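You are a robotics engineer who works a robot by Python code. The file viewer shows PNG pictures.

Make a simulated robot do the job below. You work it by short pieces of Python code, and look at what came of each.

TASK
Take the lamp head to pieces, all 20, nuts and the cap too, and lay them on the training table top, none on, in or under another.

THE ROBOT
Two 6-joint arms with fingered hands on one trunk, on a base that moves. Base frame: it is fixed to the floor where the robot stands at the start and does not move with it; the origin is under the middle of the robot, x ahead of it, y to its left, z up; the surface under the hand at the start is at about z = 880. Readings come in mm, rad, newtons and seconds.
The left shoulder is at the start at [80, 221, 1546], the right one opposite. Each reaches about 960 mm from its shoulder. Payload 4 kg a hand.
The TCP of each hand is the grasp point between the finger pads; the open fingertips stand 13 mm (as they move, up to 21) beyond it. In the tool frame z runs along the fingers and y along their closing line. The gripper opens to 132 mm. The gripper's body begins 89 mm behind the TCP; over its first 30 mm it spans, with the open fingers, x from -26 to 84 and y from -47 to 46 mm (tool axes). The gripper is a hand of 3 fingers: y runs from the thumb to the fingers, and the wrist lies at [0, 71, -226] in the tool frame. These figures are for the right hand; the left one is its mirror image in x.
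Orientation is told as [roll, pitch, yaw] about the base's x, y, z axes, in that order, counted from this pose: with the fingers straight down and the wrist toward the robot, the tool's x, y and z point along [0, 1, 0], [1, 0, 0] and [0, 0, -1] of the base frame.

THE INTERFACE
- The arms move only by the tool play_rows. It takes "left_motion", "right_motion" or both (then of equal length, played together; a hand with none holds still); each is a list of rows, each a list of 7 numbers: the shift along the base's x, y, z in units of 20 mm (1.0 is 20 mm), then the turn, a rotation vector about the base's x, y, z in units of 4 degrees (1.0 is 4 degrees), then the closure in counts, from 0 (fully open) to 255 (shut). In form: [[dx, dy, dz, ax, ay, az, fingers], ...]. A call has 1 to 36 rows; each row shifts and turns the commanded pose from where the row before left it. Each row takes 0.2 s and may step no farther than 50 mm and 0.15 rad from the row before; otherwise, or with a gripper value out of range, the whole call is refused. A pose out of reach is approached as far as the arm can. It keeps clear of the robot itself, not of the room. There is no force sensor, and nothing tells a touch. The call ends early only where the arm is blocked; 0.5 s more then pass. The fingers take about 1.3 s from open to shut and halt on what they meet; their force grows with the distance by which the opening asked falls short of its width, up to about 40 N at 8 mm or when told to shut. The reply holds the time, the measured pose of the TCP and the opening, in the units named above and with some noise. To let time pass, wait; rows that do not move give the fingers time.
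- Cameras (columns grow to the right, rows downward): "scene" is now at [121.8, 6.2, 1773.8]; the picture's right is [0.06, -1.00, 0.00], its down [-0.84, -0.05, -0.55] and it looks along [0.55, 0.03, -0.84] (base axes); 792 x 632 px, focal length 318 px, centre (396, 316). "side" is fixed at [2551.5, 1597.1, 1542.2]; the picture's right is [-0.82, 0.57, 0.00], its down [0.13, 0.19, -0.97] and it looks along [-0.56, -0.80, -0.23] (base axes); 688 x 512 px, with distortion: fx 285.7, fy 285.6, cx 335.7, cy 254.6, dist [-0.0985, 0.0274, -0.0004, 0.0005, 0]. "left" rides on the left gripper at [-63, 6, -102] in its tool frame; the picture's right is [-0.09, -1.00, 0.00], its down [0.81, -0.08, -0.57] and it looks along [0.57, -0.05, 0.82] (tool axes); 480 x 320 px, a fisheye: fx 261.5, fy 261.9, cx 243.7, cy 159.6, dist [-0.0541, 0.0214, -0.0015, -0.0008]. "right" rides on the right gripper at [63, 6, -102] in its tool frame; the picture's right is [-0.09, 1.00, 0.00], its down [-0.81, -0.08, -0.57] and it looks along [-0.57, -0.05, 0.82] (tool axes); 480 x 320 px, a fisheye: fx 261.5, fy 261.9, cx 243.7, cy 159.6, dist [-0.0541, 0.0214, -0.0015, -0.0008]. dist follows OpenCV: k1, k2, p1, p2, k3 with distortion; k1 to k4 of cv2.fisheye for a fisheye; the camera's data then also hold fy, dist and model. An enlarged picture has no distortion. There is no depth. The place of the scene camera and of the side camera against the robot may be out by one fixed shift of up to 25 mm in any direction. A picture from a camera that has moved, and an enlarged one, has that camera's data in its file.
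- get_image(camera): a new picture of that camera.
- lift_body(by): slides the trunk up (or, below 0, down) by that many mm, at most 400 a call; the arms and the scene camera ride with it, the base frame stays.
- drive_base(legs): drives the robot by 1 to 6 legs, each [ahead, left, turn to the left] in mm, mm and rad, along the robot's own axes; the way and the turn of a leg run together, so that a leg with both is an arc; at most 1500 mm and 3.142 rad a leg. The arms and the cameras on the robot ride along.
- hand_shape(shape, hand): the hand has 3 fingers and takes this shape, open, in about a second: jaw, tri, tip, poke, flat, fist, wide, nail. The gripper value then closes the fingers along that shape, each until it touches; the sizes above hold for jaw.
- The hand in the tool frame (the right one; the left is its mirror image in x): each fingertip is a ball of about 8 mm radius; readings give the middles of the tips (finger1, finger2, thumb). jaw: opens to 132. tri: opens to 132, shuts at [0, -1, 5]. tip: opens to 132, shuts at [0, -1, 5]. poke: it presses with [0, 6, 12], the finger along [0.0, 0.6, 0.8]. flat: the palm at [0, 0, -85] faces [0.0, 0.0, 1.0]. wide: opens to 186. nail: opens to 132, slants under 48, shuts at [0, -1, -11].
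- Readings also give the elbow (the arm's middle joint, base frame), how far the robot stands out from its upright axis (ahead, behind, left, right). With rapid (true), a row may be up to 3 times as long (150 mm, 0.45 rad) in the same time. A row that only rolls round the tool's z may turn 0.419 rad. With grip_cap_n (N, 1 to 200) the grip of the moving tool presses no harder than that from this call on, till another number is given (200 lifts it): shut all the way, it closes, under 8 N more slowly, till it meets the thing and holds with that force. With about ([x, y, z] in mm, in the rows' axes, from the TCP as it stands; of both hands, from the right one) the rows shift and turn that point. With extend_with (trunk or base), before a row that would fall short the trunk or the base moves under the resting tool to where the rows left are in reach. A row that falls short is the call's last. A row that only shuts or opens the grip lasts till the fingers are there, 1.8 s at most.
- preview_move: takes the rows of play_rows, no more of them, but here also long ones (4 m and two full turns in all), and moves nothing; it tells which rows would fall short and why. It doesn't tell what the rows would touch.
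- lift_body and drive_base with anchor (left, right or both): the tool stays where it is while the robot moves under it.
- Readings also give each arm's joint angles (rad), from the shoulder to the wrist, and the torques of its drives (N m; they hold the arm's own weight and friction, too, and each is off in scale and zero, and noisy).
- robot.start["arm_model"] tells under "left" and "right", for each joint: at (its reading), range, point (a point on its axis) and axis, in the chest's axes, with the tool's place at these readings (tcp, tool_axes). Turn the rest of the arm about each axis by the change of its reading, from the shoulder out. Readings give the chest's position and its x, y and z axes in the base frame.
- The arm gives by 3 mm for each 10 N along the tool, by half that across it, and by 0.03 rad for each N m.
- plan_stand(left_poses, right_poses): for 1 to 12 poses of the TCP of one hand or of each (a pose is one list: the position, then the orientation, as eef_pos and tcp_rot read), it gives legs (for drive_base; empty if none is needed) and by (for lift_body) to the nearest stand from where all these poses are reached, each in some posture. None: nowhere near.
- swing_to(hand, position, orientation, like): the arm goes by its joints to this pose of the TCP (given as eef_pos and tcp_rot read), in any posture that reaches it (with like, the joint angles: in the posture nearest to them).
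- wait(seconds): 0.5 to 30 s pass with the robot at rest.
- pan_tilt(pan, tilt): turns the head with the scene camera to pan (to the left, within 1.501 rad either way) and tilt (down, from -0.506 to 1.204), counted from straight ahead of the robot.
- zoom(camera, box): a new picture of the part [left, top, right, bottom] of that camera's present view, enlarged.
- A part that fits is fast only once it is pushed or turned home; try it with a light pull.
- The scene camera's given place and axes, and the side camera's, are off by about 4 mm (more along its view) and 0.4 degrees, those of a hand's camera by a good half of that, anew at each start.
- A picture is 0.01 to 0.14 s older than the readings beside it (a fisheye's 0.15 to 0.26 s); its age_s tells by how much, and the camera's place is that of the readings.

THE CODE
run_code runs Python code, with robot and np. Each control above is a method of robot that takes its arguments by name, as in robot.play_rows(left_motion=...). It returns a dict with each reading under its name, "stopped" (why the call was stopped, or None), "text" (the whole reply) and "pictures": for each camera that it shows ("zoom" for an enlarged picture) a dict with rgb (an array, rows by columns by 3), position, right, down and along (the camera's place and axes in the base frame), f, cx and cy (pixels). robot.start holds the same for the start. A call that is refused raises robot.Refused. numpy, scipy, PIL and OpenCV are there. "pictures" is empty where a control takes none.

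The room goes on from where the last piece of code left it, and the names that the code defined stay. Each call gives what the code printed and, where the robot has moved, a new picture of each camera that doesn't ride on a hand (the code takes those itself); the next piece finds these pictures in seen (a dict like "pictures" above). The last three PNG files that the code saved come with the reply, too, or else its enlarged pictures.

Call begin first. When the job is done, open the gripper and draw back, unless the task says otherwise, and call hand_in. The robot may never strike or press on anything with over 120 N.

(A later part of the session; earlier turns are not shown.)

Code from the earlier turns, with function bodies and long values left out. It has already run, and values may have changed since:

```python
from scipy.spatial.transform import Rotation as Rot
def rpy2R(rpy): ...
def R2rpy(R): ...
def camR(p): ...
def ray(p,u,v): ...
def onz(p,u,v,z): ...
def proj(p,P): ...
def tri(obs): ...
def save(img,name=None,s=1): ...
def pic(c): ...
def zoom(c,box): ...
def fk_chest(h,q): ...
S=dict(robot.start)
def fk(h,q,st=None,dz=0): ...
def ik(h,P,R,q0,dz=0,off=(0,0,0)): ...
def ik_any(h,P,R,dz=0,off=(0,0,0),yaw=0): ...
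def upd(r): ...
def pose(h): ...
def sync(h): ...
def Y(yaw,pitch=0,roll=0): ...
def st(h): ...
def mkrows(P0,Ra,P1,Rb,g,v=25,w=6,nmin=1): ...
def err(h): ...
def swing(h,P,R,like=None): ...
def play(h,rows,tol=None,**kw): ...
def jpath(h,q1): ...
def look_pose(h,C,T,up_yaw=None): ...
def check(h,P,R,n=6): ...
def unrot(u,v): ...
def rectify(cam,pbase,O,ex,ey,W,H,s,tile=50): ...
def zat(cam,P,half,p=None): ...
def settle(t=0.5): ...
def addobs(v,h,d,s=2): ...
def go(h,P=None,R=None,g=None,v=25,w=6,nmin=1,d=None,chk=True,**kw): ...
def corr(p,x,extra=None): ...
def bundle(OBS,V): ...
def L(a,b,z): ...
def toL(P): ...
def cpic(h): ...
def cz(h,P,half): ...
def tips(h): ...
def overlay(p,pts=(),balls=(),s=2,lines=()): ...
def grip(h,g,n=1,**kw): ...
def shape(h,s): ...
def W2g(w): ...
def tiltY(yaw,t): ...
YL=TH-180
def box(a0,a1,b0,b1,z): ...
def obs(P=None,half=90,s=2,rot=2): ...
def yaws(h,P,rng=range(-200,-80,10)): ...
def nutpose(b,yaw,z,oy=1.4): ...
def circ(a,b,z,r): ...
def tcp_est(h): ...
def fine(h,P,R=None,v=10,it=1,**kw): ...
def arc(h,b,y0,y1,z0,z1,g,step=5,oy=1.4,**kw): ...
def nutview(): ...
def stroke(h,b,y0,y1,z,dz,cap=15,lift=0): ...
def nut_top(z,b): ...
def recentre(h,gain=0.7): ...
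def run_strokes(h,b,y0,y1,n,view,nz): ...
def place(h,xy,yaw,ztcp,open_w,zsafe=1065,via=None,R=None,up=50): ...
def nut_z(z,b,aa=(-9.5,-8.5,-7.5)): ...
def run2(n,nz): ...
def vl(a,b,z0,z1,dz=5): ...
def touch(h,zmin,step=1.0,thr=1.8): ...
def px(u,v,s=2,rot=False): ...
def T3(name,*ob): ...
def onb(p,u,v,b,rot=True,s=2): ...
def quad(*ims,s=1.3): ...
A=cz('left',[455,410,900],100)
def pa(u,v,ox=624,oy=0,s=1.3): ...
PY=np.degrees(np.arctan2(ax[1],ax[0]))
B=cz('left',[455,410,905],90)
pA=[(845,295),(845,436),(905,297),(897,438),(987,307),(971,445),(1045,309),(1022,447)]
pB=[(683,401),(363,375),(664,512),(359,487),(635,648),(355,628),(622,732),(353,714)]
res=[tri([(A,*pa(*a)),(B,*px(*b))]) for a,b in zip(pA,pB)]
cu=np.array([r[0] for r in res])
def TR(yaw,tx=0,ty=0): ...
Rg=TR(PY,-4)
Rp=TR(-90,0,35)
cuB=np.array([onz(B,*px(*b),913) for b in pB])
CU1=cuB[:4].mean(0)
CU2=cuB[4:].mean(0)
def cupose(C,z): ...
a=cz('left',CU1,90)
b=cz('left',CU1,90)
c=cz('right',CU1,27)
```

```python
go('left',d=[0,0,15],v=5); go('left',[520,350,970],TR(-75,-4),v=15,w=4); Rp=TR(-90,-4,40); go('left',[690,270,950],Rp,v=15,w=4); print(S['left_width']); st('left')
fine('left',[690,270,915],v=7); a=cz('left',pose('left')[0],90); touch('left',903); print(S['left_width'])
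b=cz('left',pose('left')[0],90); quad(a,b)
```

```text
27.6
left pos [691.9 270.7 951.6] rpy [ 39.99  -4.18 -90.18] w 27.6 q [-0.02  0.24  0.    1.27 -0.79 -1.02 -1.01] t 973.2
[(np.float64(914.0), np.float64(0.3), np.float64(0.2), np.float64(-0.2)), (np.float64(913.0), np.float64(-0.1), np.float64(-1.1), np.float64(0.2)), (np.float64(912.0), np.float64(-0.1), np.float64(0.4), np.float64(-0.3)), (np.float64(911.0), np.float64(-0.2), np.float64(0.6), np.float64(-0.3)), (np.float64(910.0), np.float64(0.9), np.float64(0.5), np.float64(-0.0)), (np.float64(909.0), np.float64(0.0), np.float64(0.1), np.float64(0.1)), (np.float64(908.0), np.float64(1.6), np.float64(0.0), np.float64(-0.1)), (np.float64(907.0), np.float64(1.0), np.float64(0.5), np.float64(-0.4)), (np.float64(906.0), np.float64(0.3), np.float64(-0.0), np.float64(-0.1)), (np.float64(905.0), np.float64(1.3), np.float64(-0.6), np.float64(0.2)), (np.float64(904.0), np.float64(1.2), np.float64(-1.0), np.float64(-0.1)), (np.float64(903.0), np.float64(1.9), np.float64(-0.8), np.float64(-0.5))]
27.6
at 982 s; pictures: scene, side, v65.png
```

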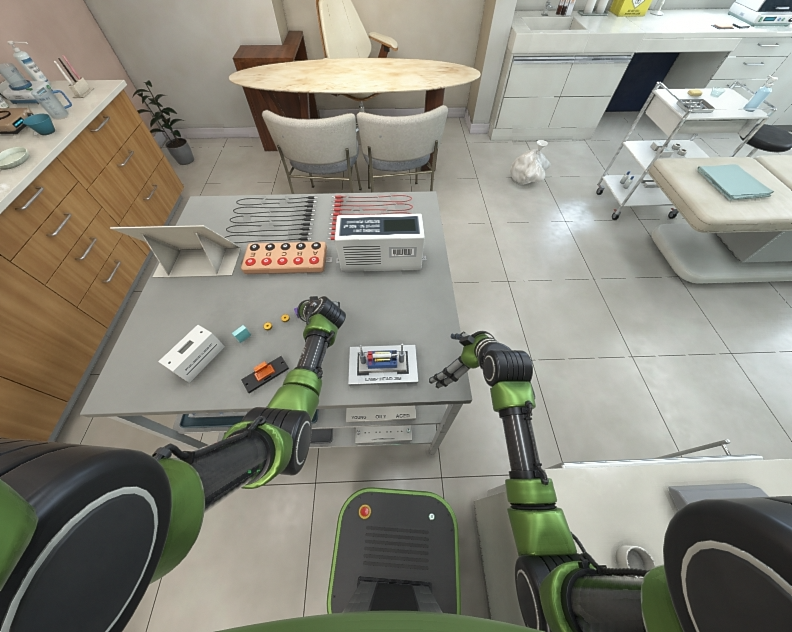

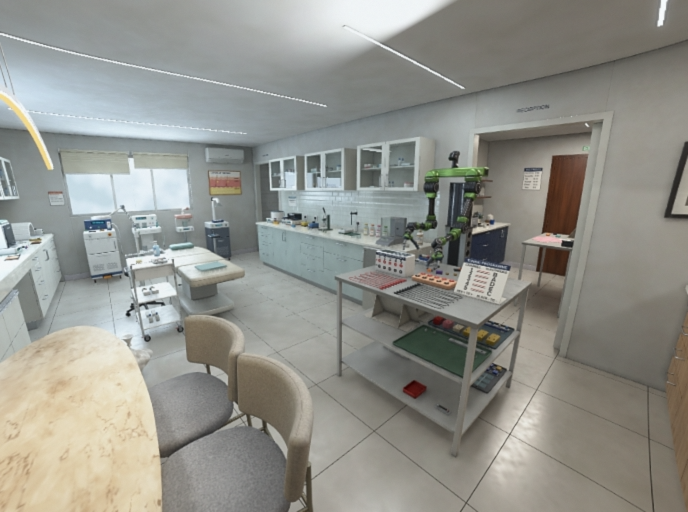

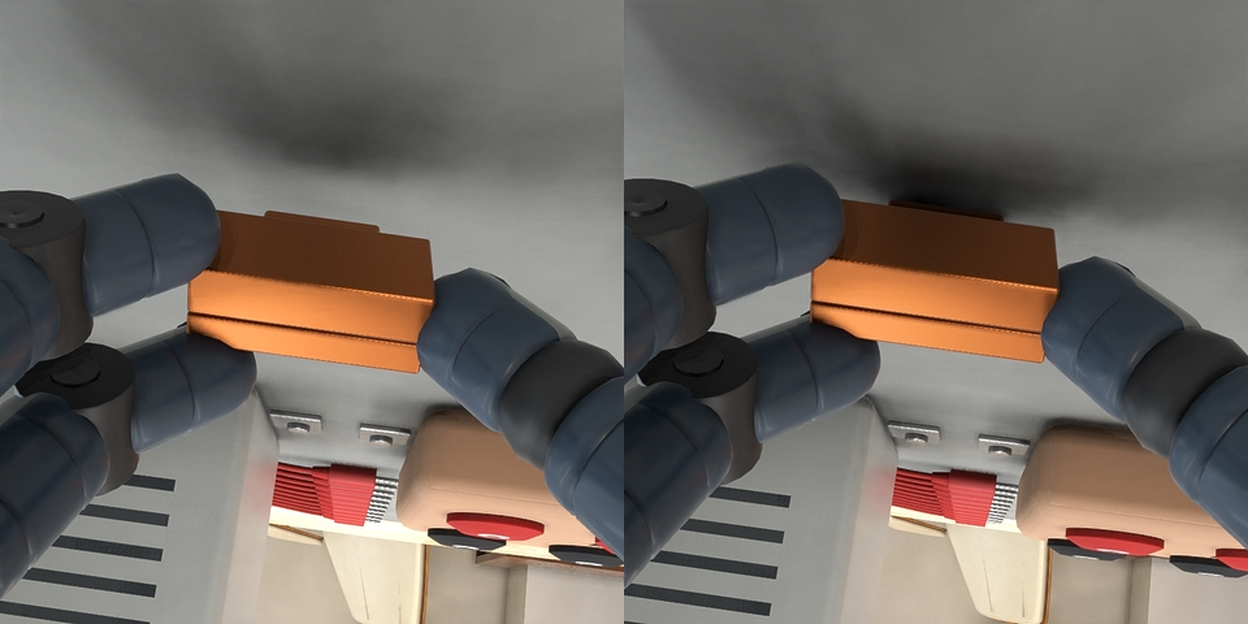

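```python
grip('left',W2g(36)); grip('left',W2g(52)); settle(); a=cz('left',pose('left')[0],90)
go('left',d=[0,0,50],v=8); b=cz('left',[690,270,890],90)
go('left',[520,350,965],TR(-75,-4)); grip('left',W2g(44)); go('left',cupose(CU2,940),Rg); print(fine('left',cupose(CU2,930),Rg,it=2)); settle()
B=cz('left',CU2,70); quad(a,b); save(overlay(B,pts=list(cuB[4:]),balls=tips('left')))
```

```text
[-0.13  0.91 -0.78]
at 994 s; pictures: scene, side, v66.png, v67.png
```

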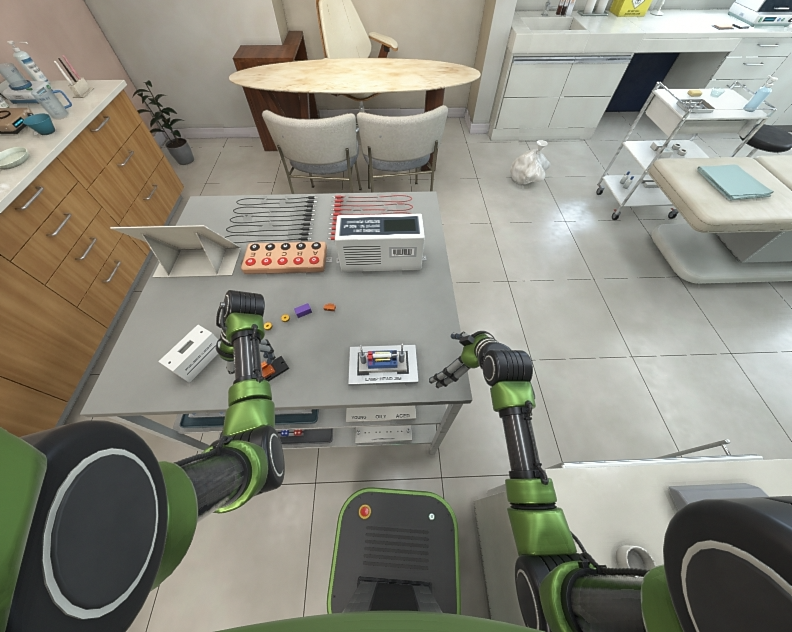

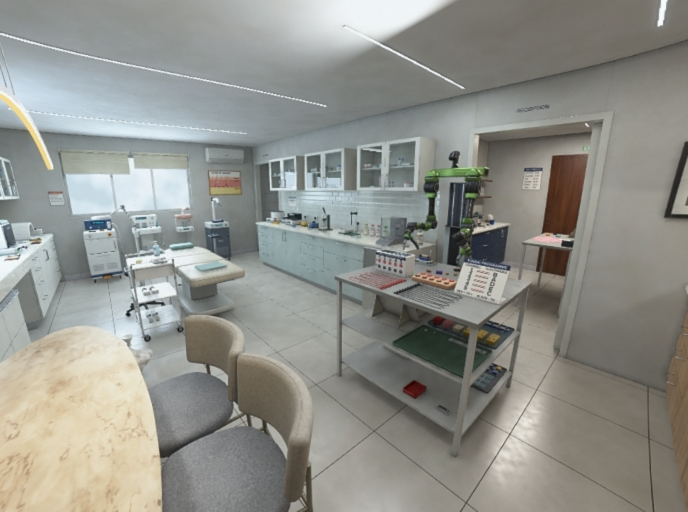

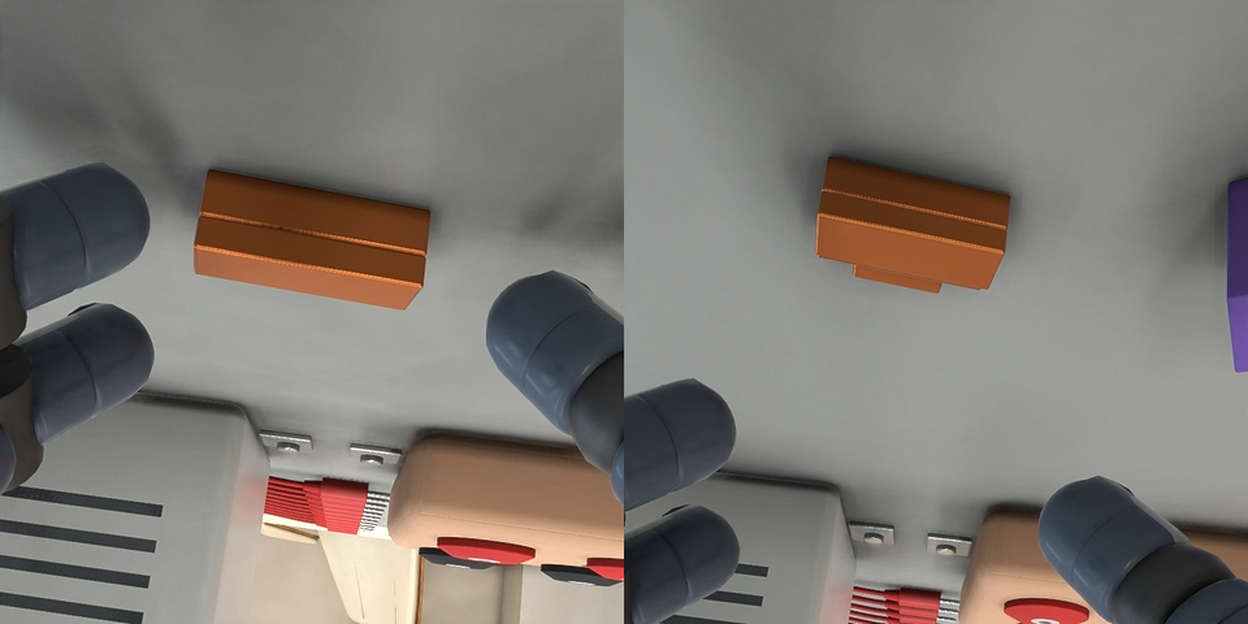

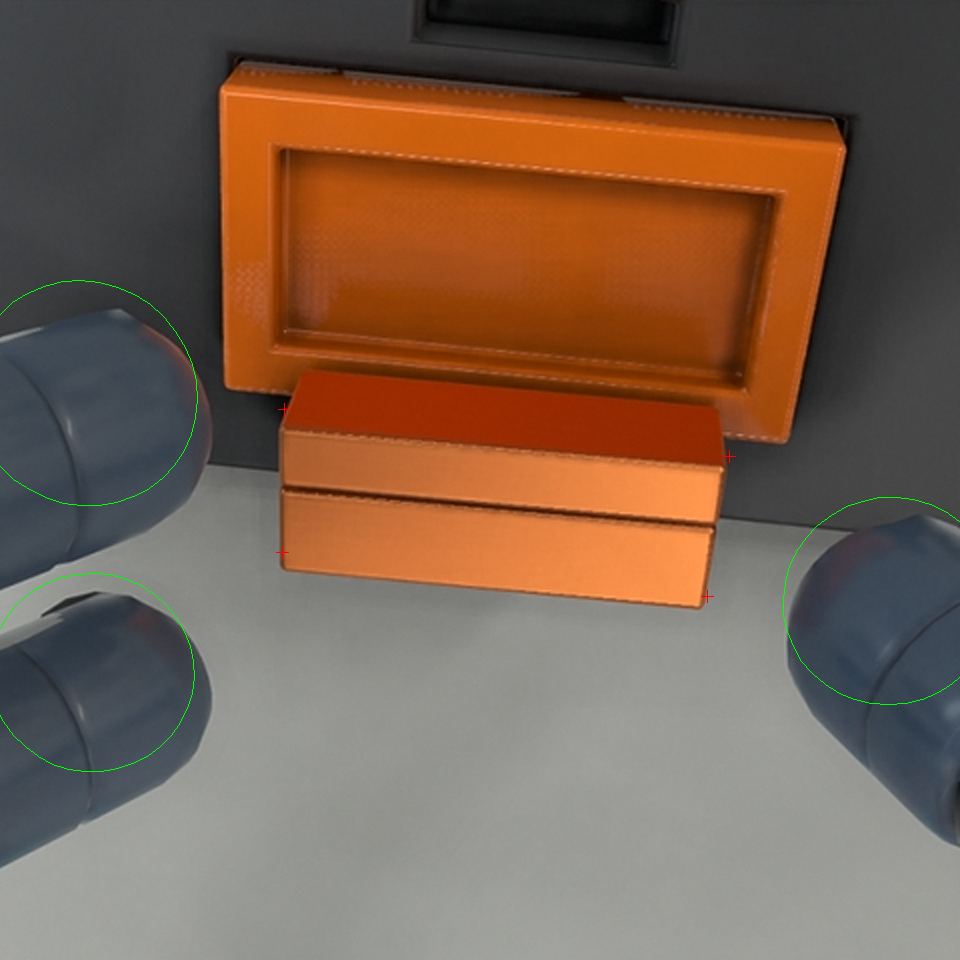

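```python
go('left',cupose(CU2,913.3),v=4); settle(); print(recentre('left',0.4))
grip('left',255,grip_cap_n=12); print(S['left_width'],S['left_fingertips'],err('left'))
a=cz('left',CU2,90)
go('left',d=[0,0,6],v=1.2); go('left',d=[0,0,9],v=2); settle(); b=cz('left',CU2,90); print(S['left_width'],err('left'))
c=cz('right',CU2,27); quad(a,b,c)
```

```text
[-0.23 -0.74  0.52]
29.7 [[-11.4, 20.4, 4.2], [12.4, 25.0, 4.9], [0.4, -22.4, 4.0]] (array([-0.32, -1.38,  0.1 ]), array([-0.08,  0.08,  0.02]))
29.0 (array([ 1.58,  0.42, -0.7 ]), array([-0.08,  0.08,  0.02]))
at 1002 s; pictures: scene, side, v68.png
```

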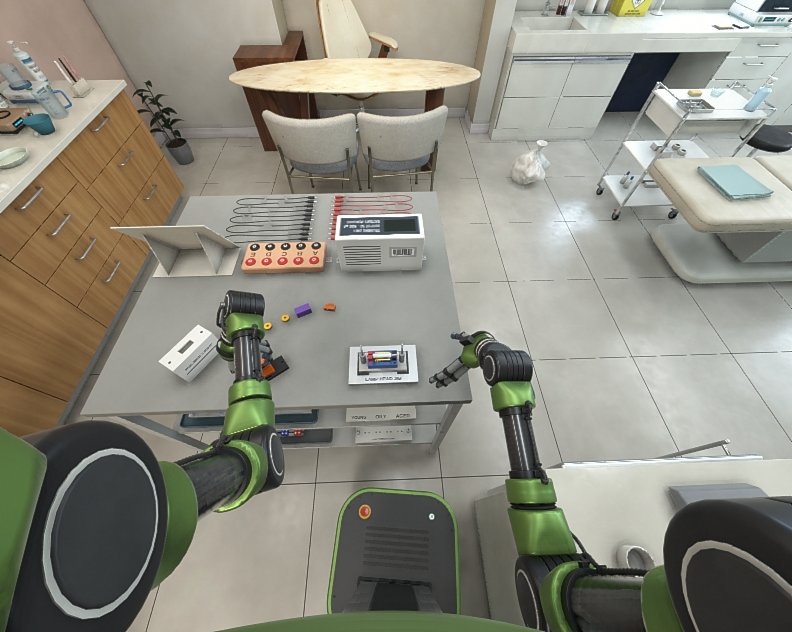

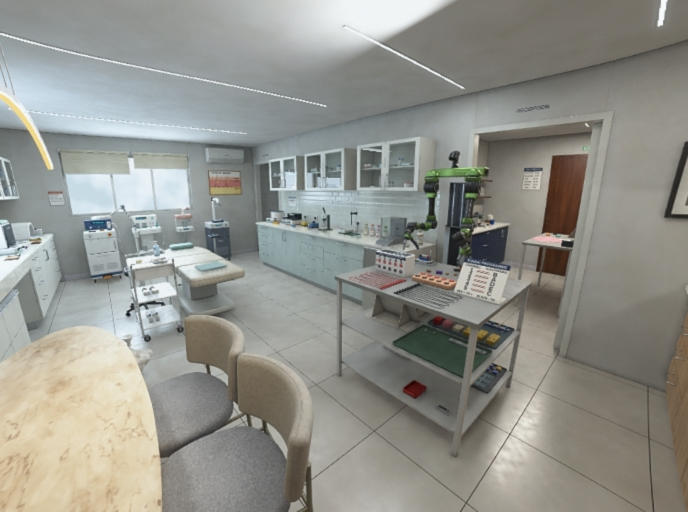

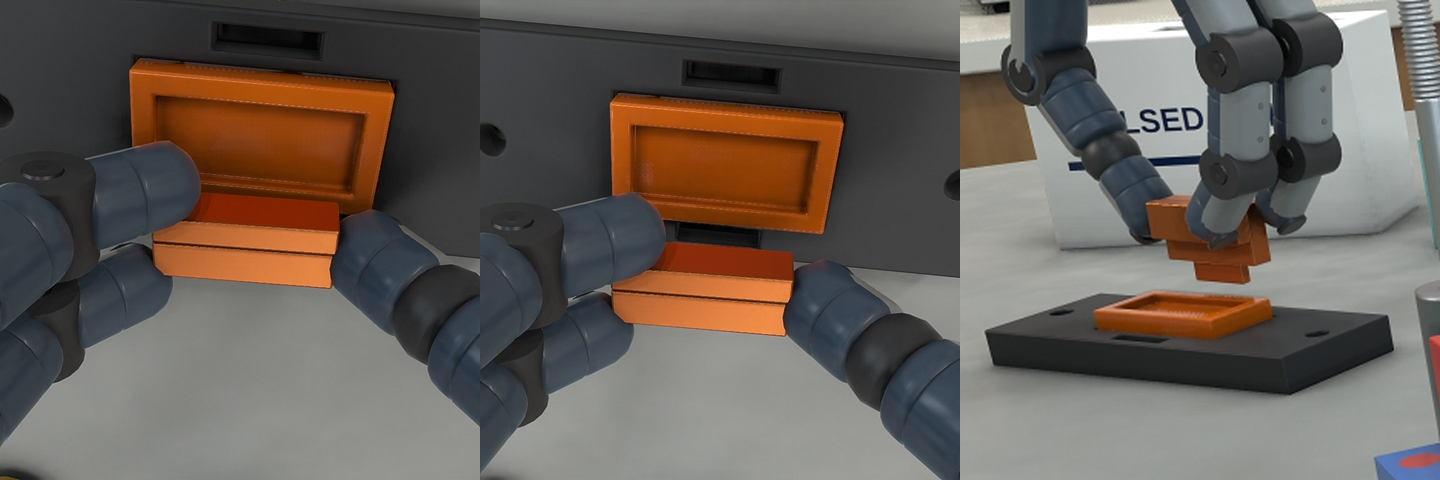

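```python
go('left',d=[0,0,15],v=5); go('left',[520,350,970],TR(-75,-4),v=15,w=4); Rp=TR(-100,-4,40); go('left',[625,280,950],Rp,v=15,w=4); print(S['left_width']); st('left')
fine('left',[625,280,909],v=7); touch('left',901.5); print(S['left_width'])
a=cz('left',pose('left')[0],90)
grip('left',W2g(36)); grip('left',W2g(52)); settle(); go('left',d=[0,0,50],v=8); b=cz('left',[625,280,890],90); quad(a,b)
go('left',[500,370,965],Y(-130)); go('left',[455,410,940],Y(PY-90)); settle(); A=cz('left',[455,410,900],80); save(A,s=2)
```

```text
28.1
left pos [627.5 279.4 949.5] rpy [ 39.99  -3.9  -99.69] w 28.1 q [ 0.07  0.04  0.    1.52 -0.65 -0.89 -1.28] t 1007.4
[(np.float64(908.0), np.float64(-0.7), np.float64(0.2), np.float64(-0.6)), (np.float64(907.0), np.float64(0.3), np.float64(-0.3), np.float64(0.0)), (np.float64(906.0), np.float64(0.3), np.float64(0.3), np.float64(-0.3)), (np.float64(905.0), np.float64(-0.3), np.float64(0.6), np.float64(-0.3)), (np.float64(904.0), np.float64(-0.7), np.float64(0.0), np.float64(-0.3)), (np.float64(903.0), np.float64(-1.4), np.float64(0.3), np.float64(-0.2)), (np.float64(902.0), np.float64(-0.2), np.float64(-0.2), np.float64(0.3))]
28.1
at 1022 s; pictures: scene, side, v69.png, v70.png
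```

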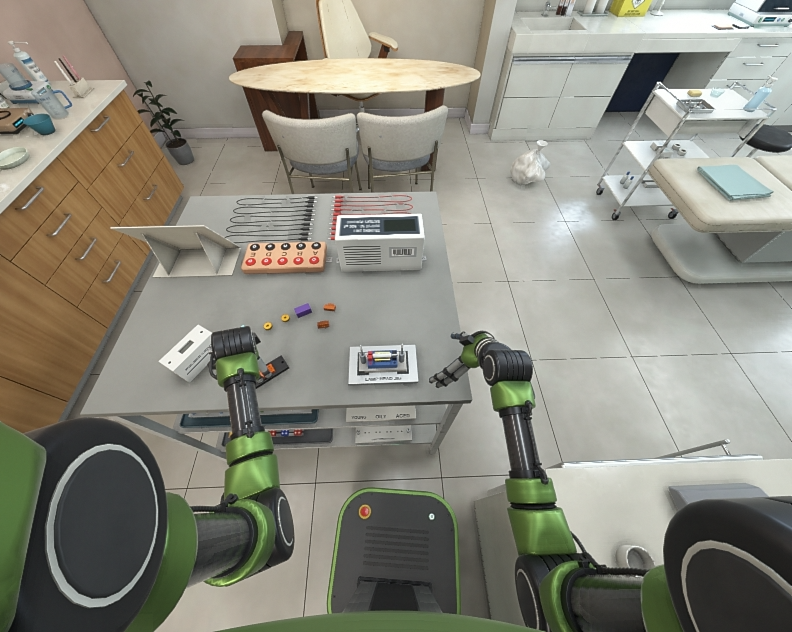

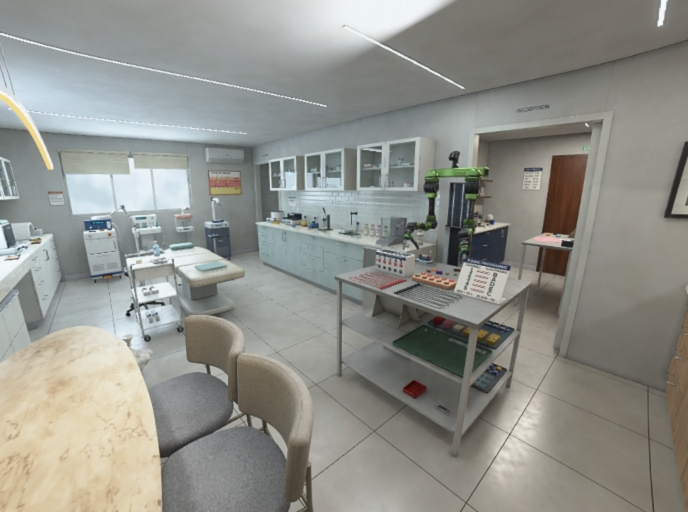

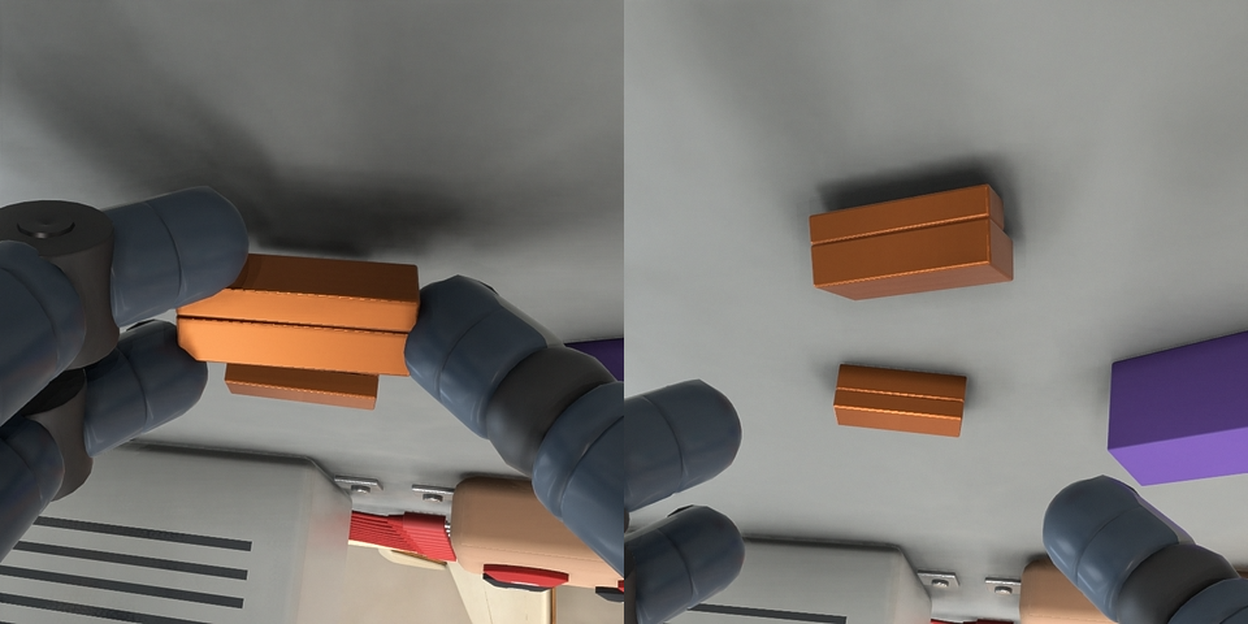

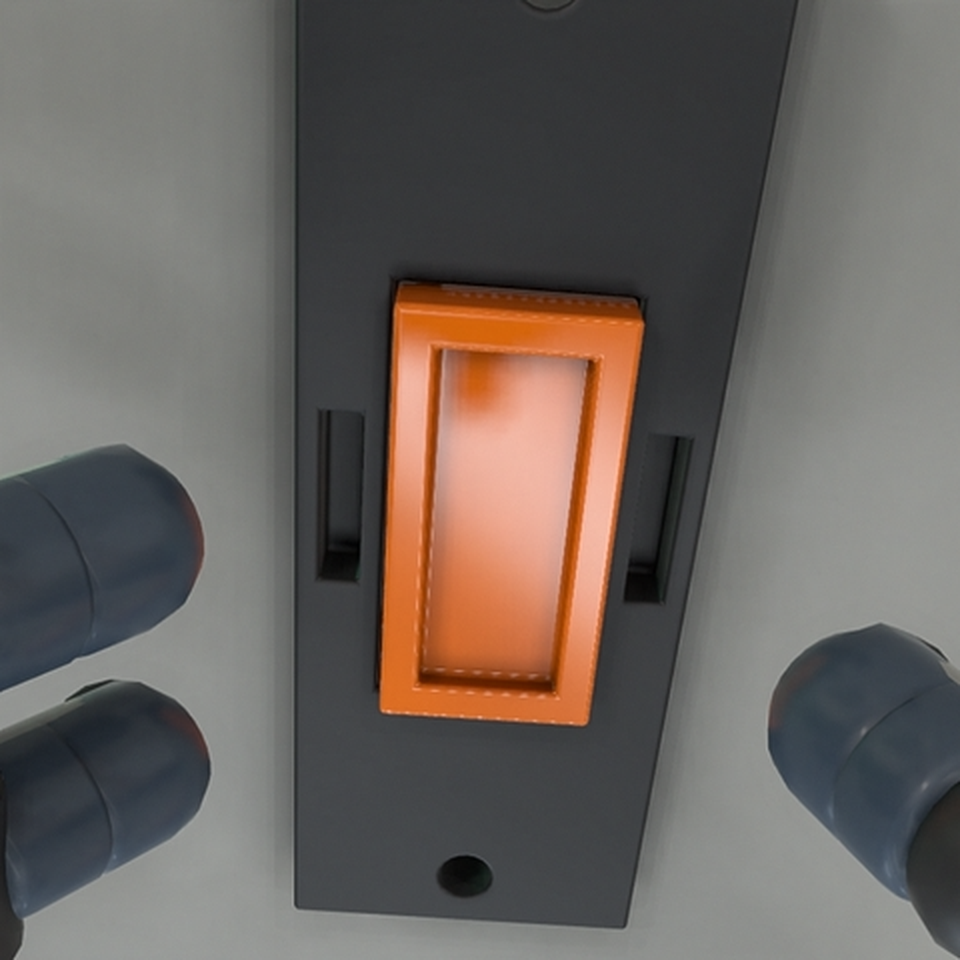

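```python
fc=np.array([onz(A,*px(*q),899.5) for q in [(396,304),(645,321),(380,713),(588,726)]]); FC=fc.mean(0); ax=fc[2]+fc[3]-fc[0]-fc[1]; FY=np.degrees(np.arctan2(ax[1],ax[0]))-90; print(FC,FY,np.linalg.norm(ax)/2,np.linalg.norm(fc[1]-fc[0]))
go('left',d=[0,0,10]); shape('left','nail'); grip('left',W2g(36)); print(S['left_width'],S['left_fingertips'])
print(fine('left',[FC[0],FC[1],905],Y(FY),it=2)); settle()
a=cz('left',FC,90); c=cz('right',FC+[0,0,15],27); save(overlay(a,balls=tips('left'),pts=list(fc))); save(np.rot90(overlay(c,pts=list(fc)),2))
```

```text
[456.3 409.7 899.5] -138.53438446367034 49.986869571334864 25.98491631411297
35.9 [[-11.7, 26.8, -10.2], [11.5, 26.0, -11.3], [-0.1, -27.0, -12.1]]
[ 0.81 -0.   -0.39]
at 1030 s; pictures: scene, side, v71.png, v72.png
```

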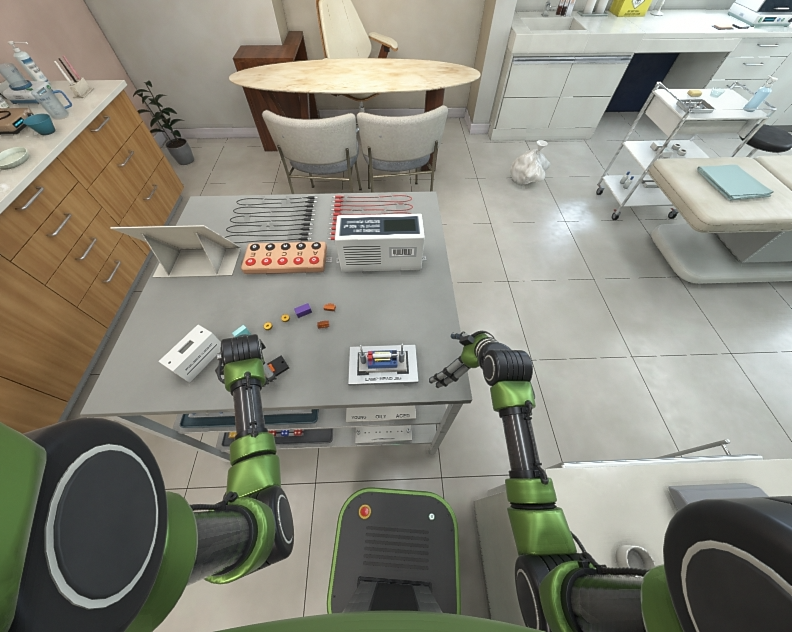

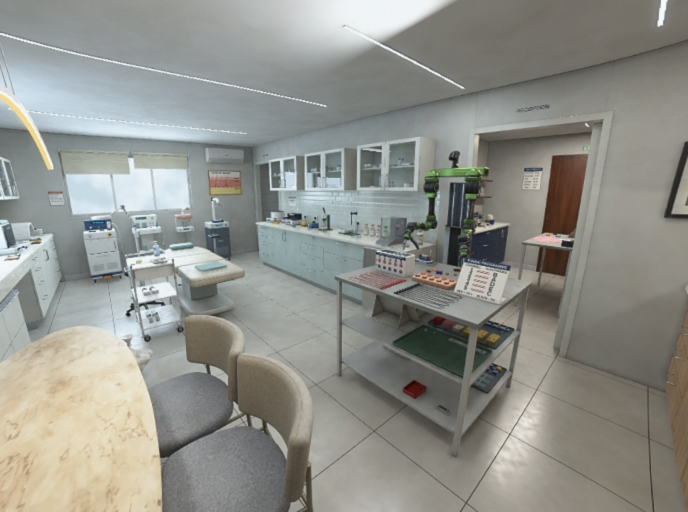

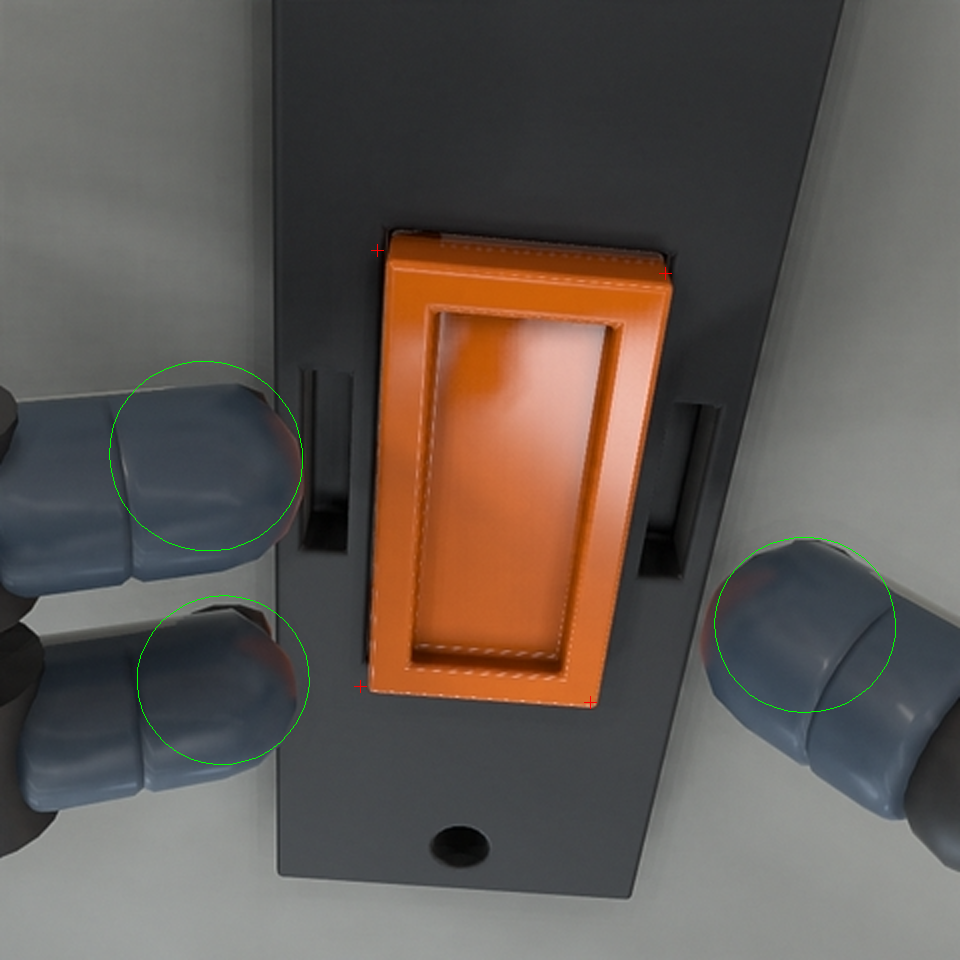

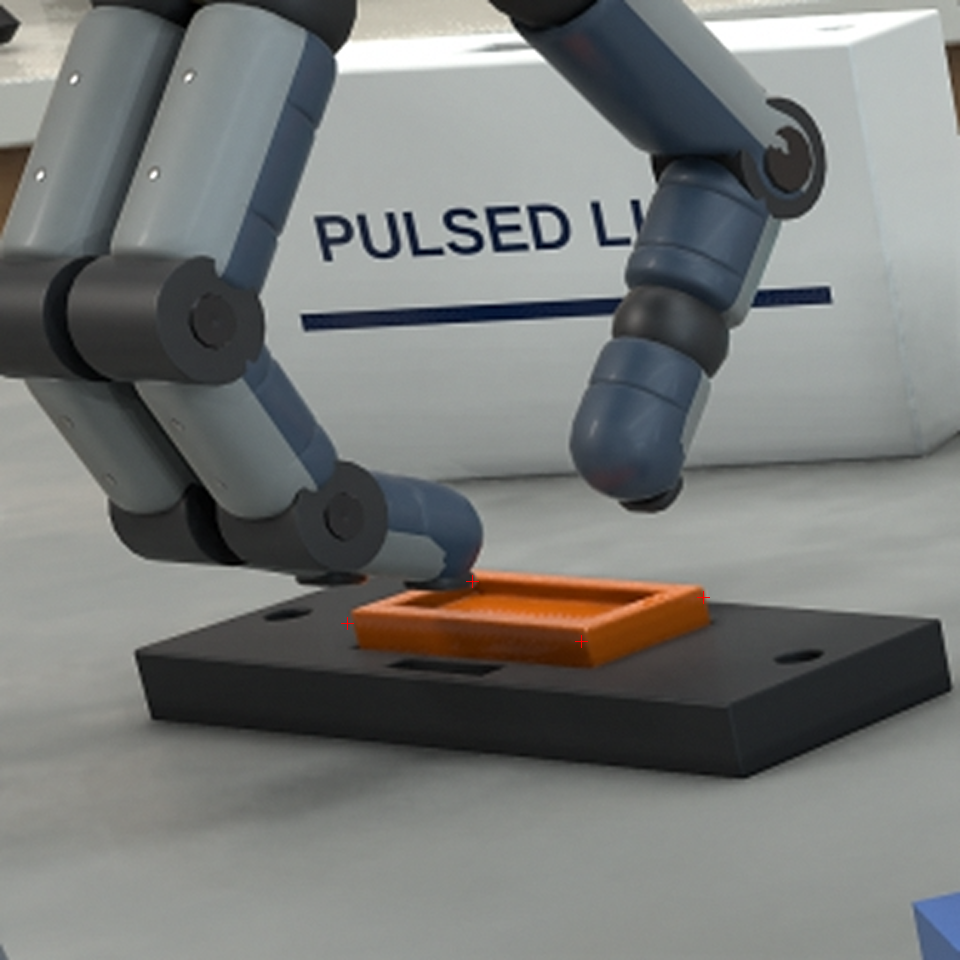

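```python
grip('left',W2g(33)); go('left',[FC[0],FC[1],897],v=3); touch('left',891.5); print(S['left_fingertips'])
c=cz('right',FC+[0,0,15],27)
grip('left',255,grip_cap_n=7); print(S['left_width'],S['left_fingertips'],err('left'))
a=cz('left',FC,90); 
go('left',d=[0,0,8],v=4); settle(); print(S['left_width'],S['left_fingertips']); b=cz('left',FC,90); d=cz('right',FC+[0,0,15],27); quad(a,b,c,d)
```

```text
[(np.float64(896.0), np.float64(0.6), np.float64(0.1), np.float64(-0.7)), (np.float64(895.0), np.float64(-0.9), np.float64(1.1), np.float64(-0.0)), (np.float64(894.0), np.float64(0.3), np.float64(-0.4), np.float64(-0.2)), (np.float64(893.0), np.float64(1.1), np.float64(-0.1), np.float64(-0.3)), (np.float64(892.0), np.float64(-0.4), np.float64(1.2), np.float64(-0.0))]
[[-12.3, 24.6, -10.1], [12.2, 24.1, -10.0], [-0.2, -26.6, -12.2]]
19.4 [[-12.2, 17.6, -11.0], [12.3, 17.0, -11.4], [0.3, -17.2, -13.1]] (array([2.8, 1.4, 0.1]), array([-0.12, -0.03,  0.05]))
16.9 [[-11.9, 16.5, -11.1], [11.8, 16.1, -10.9], [0.3, -17.2, -13.1]]
at 1037 s; pictures: scene, side, v73.png
```

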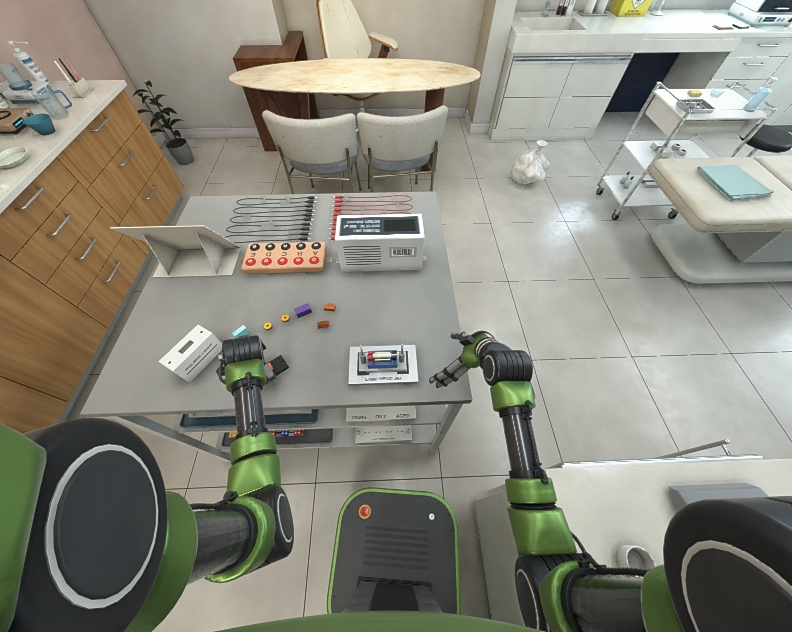

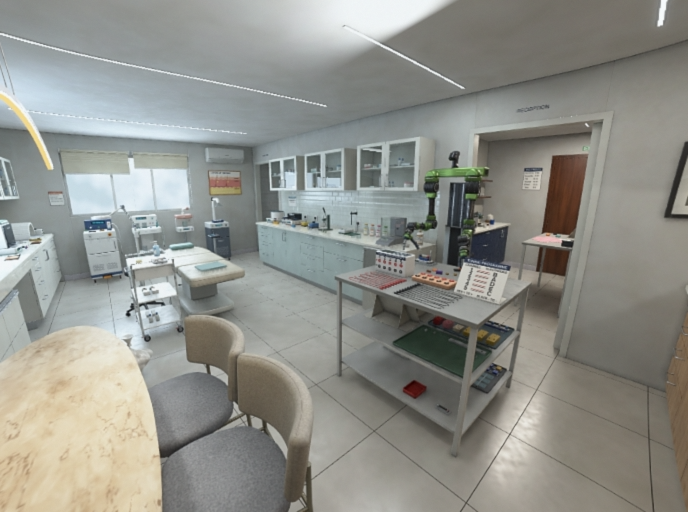

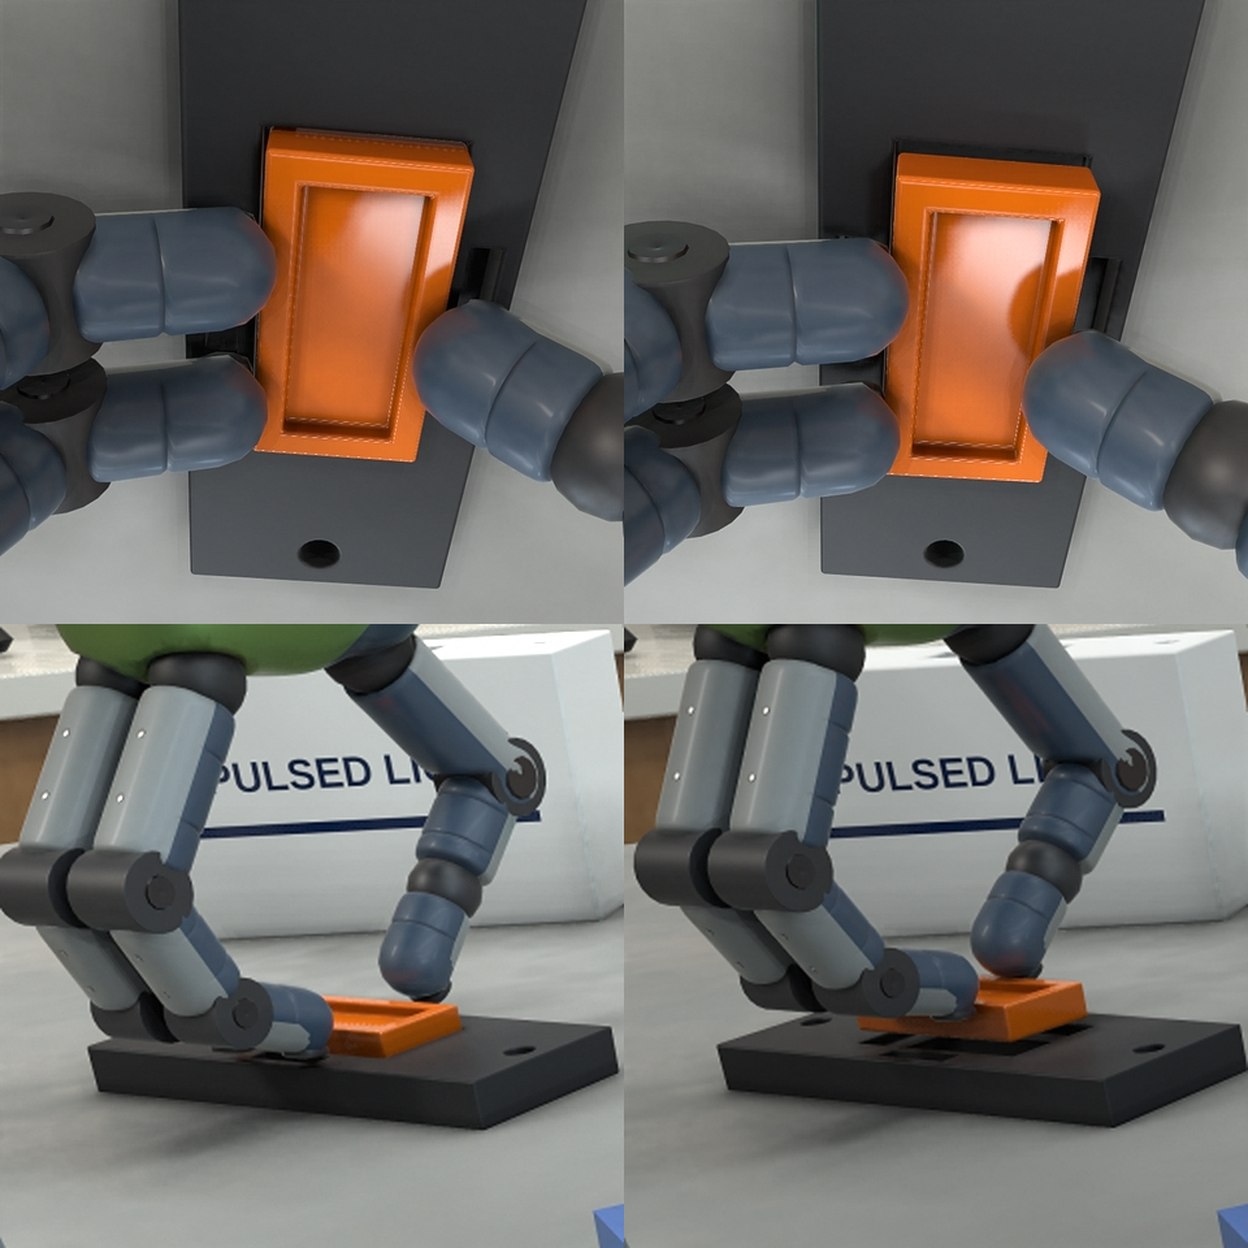

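```python
go('left',d=[0,0,2],v=2); go('left',[560,375,902],v=7); print(S['left_width']); a=cz('left',pose('left')[0],90)
go('left',[560,375,888],v=3); settle(); print(recentre('left',0.6)); touch('left',883); print(S['left_width']); b=cz('left',pose('left')[0],90)
grip('left',W2g(36)); settle(); go('left',d=[0,0,50],v=8); c=cz('left',[540,385,890],110); quad(a,b,c)
```

```text
16.9
[ 1.7  -0.9  -0.44]
[(np.float64(887.0), np.float64(-0.7), np.float64(0.3), np.float64(-0.4)), (np.float64(886.0), np.float64(-1.9), np.float64(0.4), np.float64(-0.3)), (np.float64(885.0), np.float64(-0.9), np.float64(-0.0), np.float64(0.6)), (np.float64(884.0), np.float64(-0.3), np.float64(-0.8), np.float64(-0.4)), (np.float64(883.0), np.float64(1.8), np.float64(-1.6), np.float64(-1.6))]
17.0
at 1050 s; pictures: scene, side, v74.png
```

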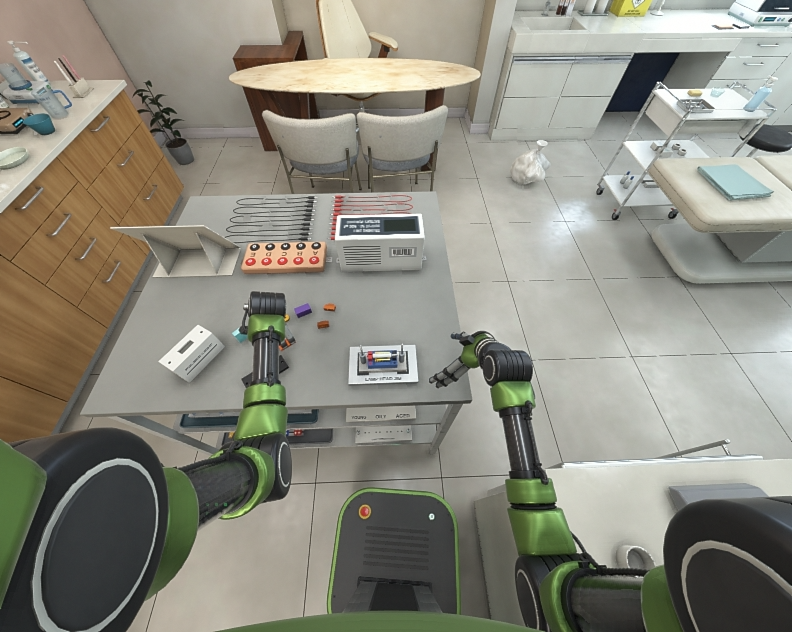

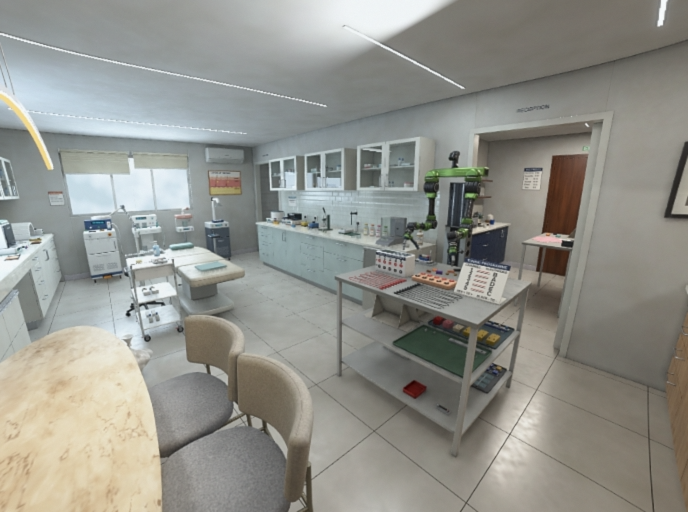

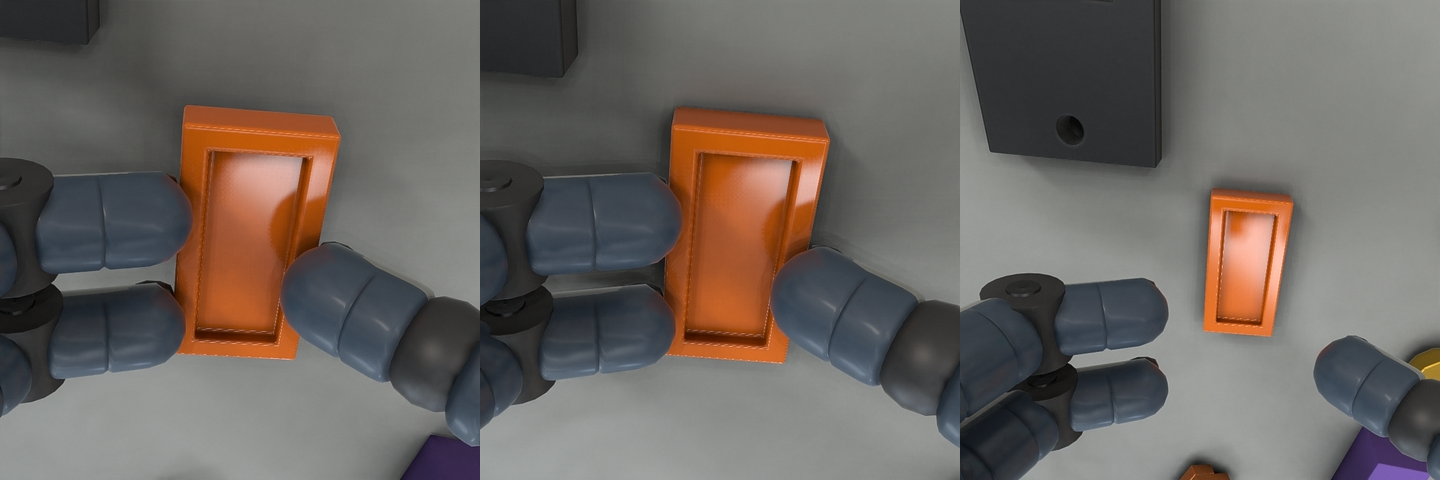

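```python
go('left',[540,330,1050],Y(-148)); shape('left','jaw'); go('left',L(0,5,1040),Y(YL)); settle(); A=cz('left',L(0,0,945),85); save(A,s=2)
go('left',L(-20,10,1040),Y(-120)); settle(); B=cz('left',L(0,0,945),85); save(B,s=2)
Cc=cz('right',L(0,0,940),50); save(np.rot90(Cc['rgb'],2),s=2)
```

```text
at 1059 s; pictures: scene, side, v75.png, v76.png, v77.png
```

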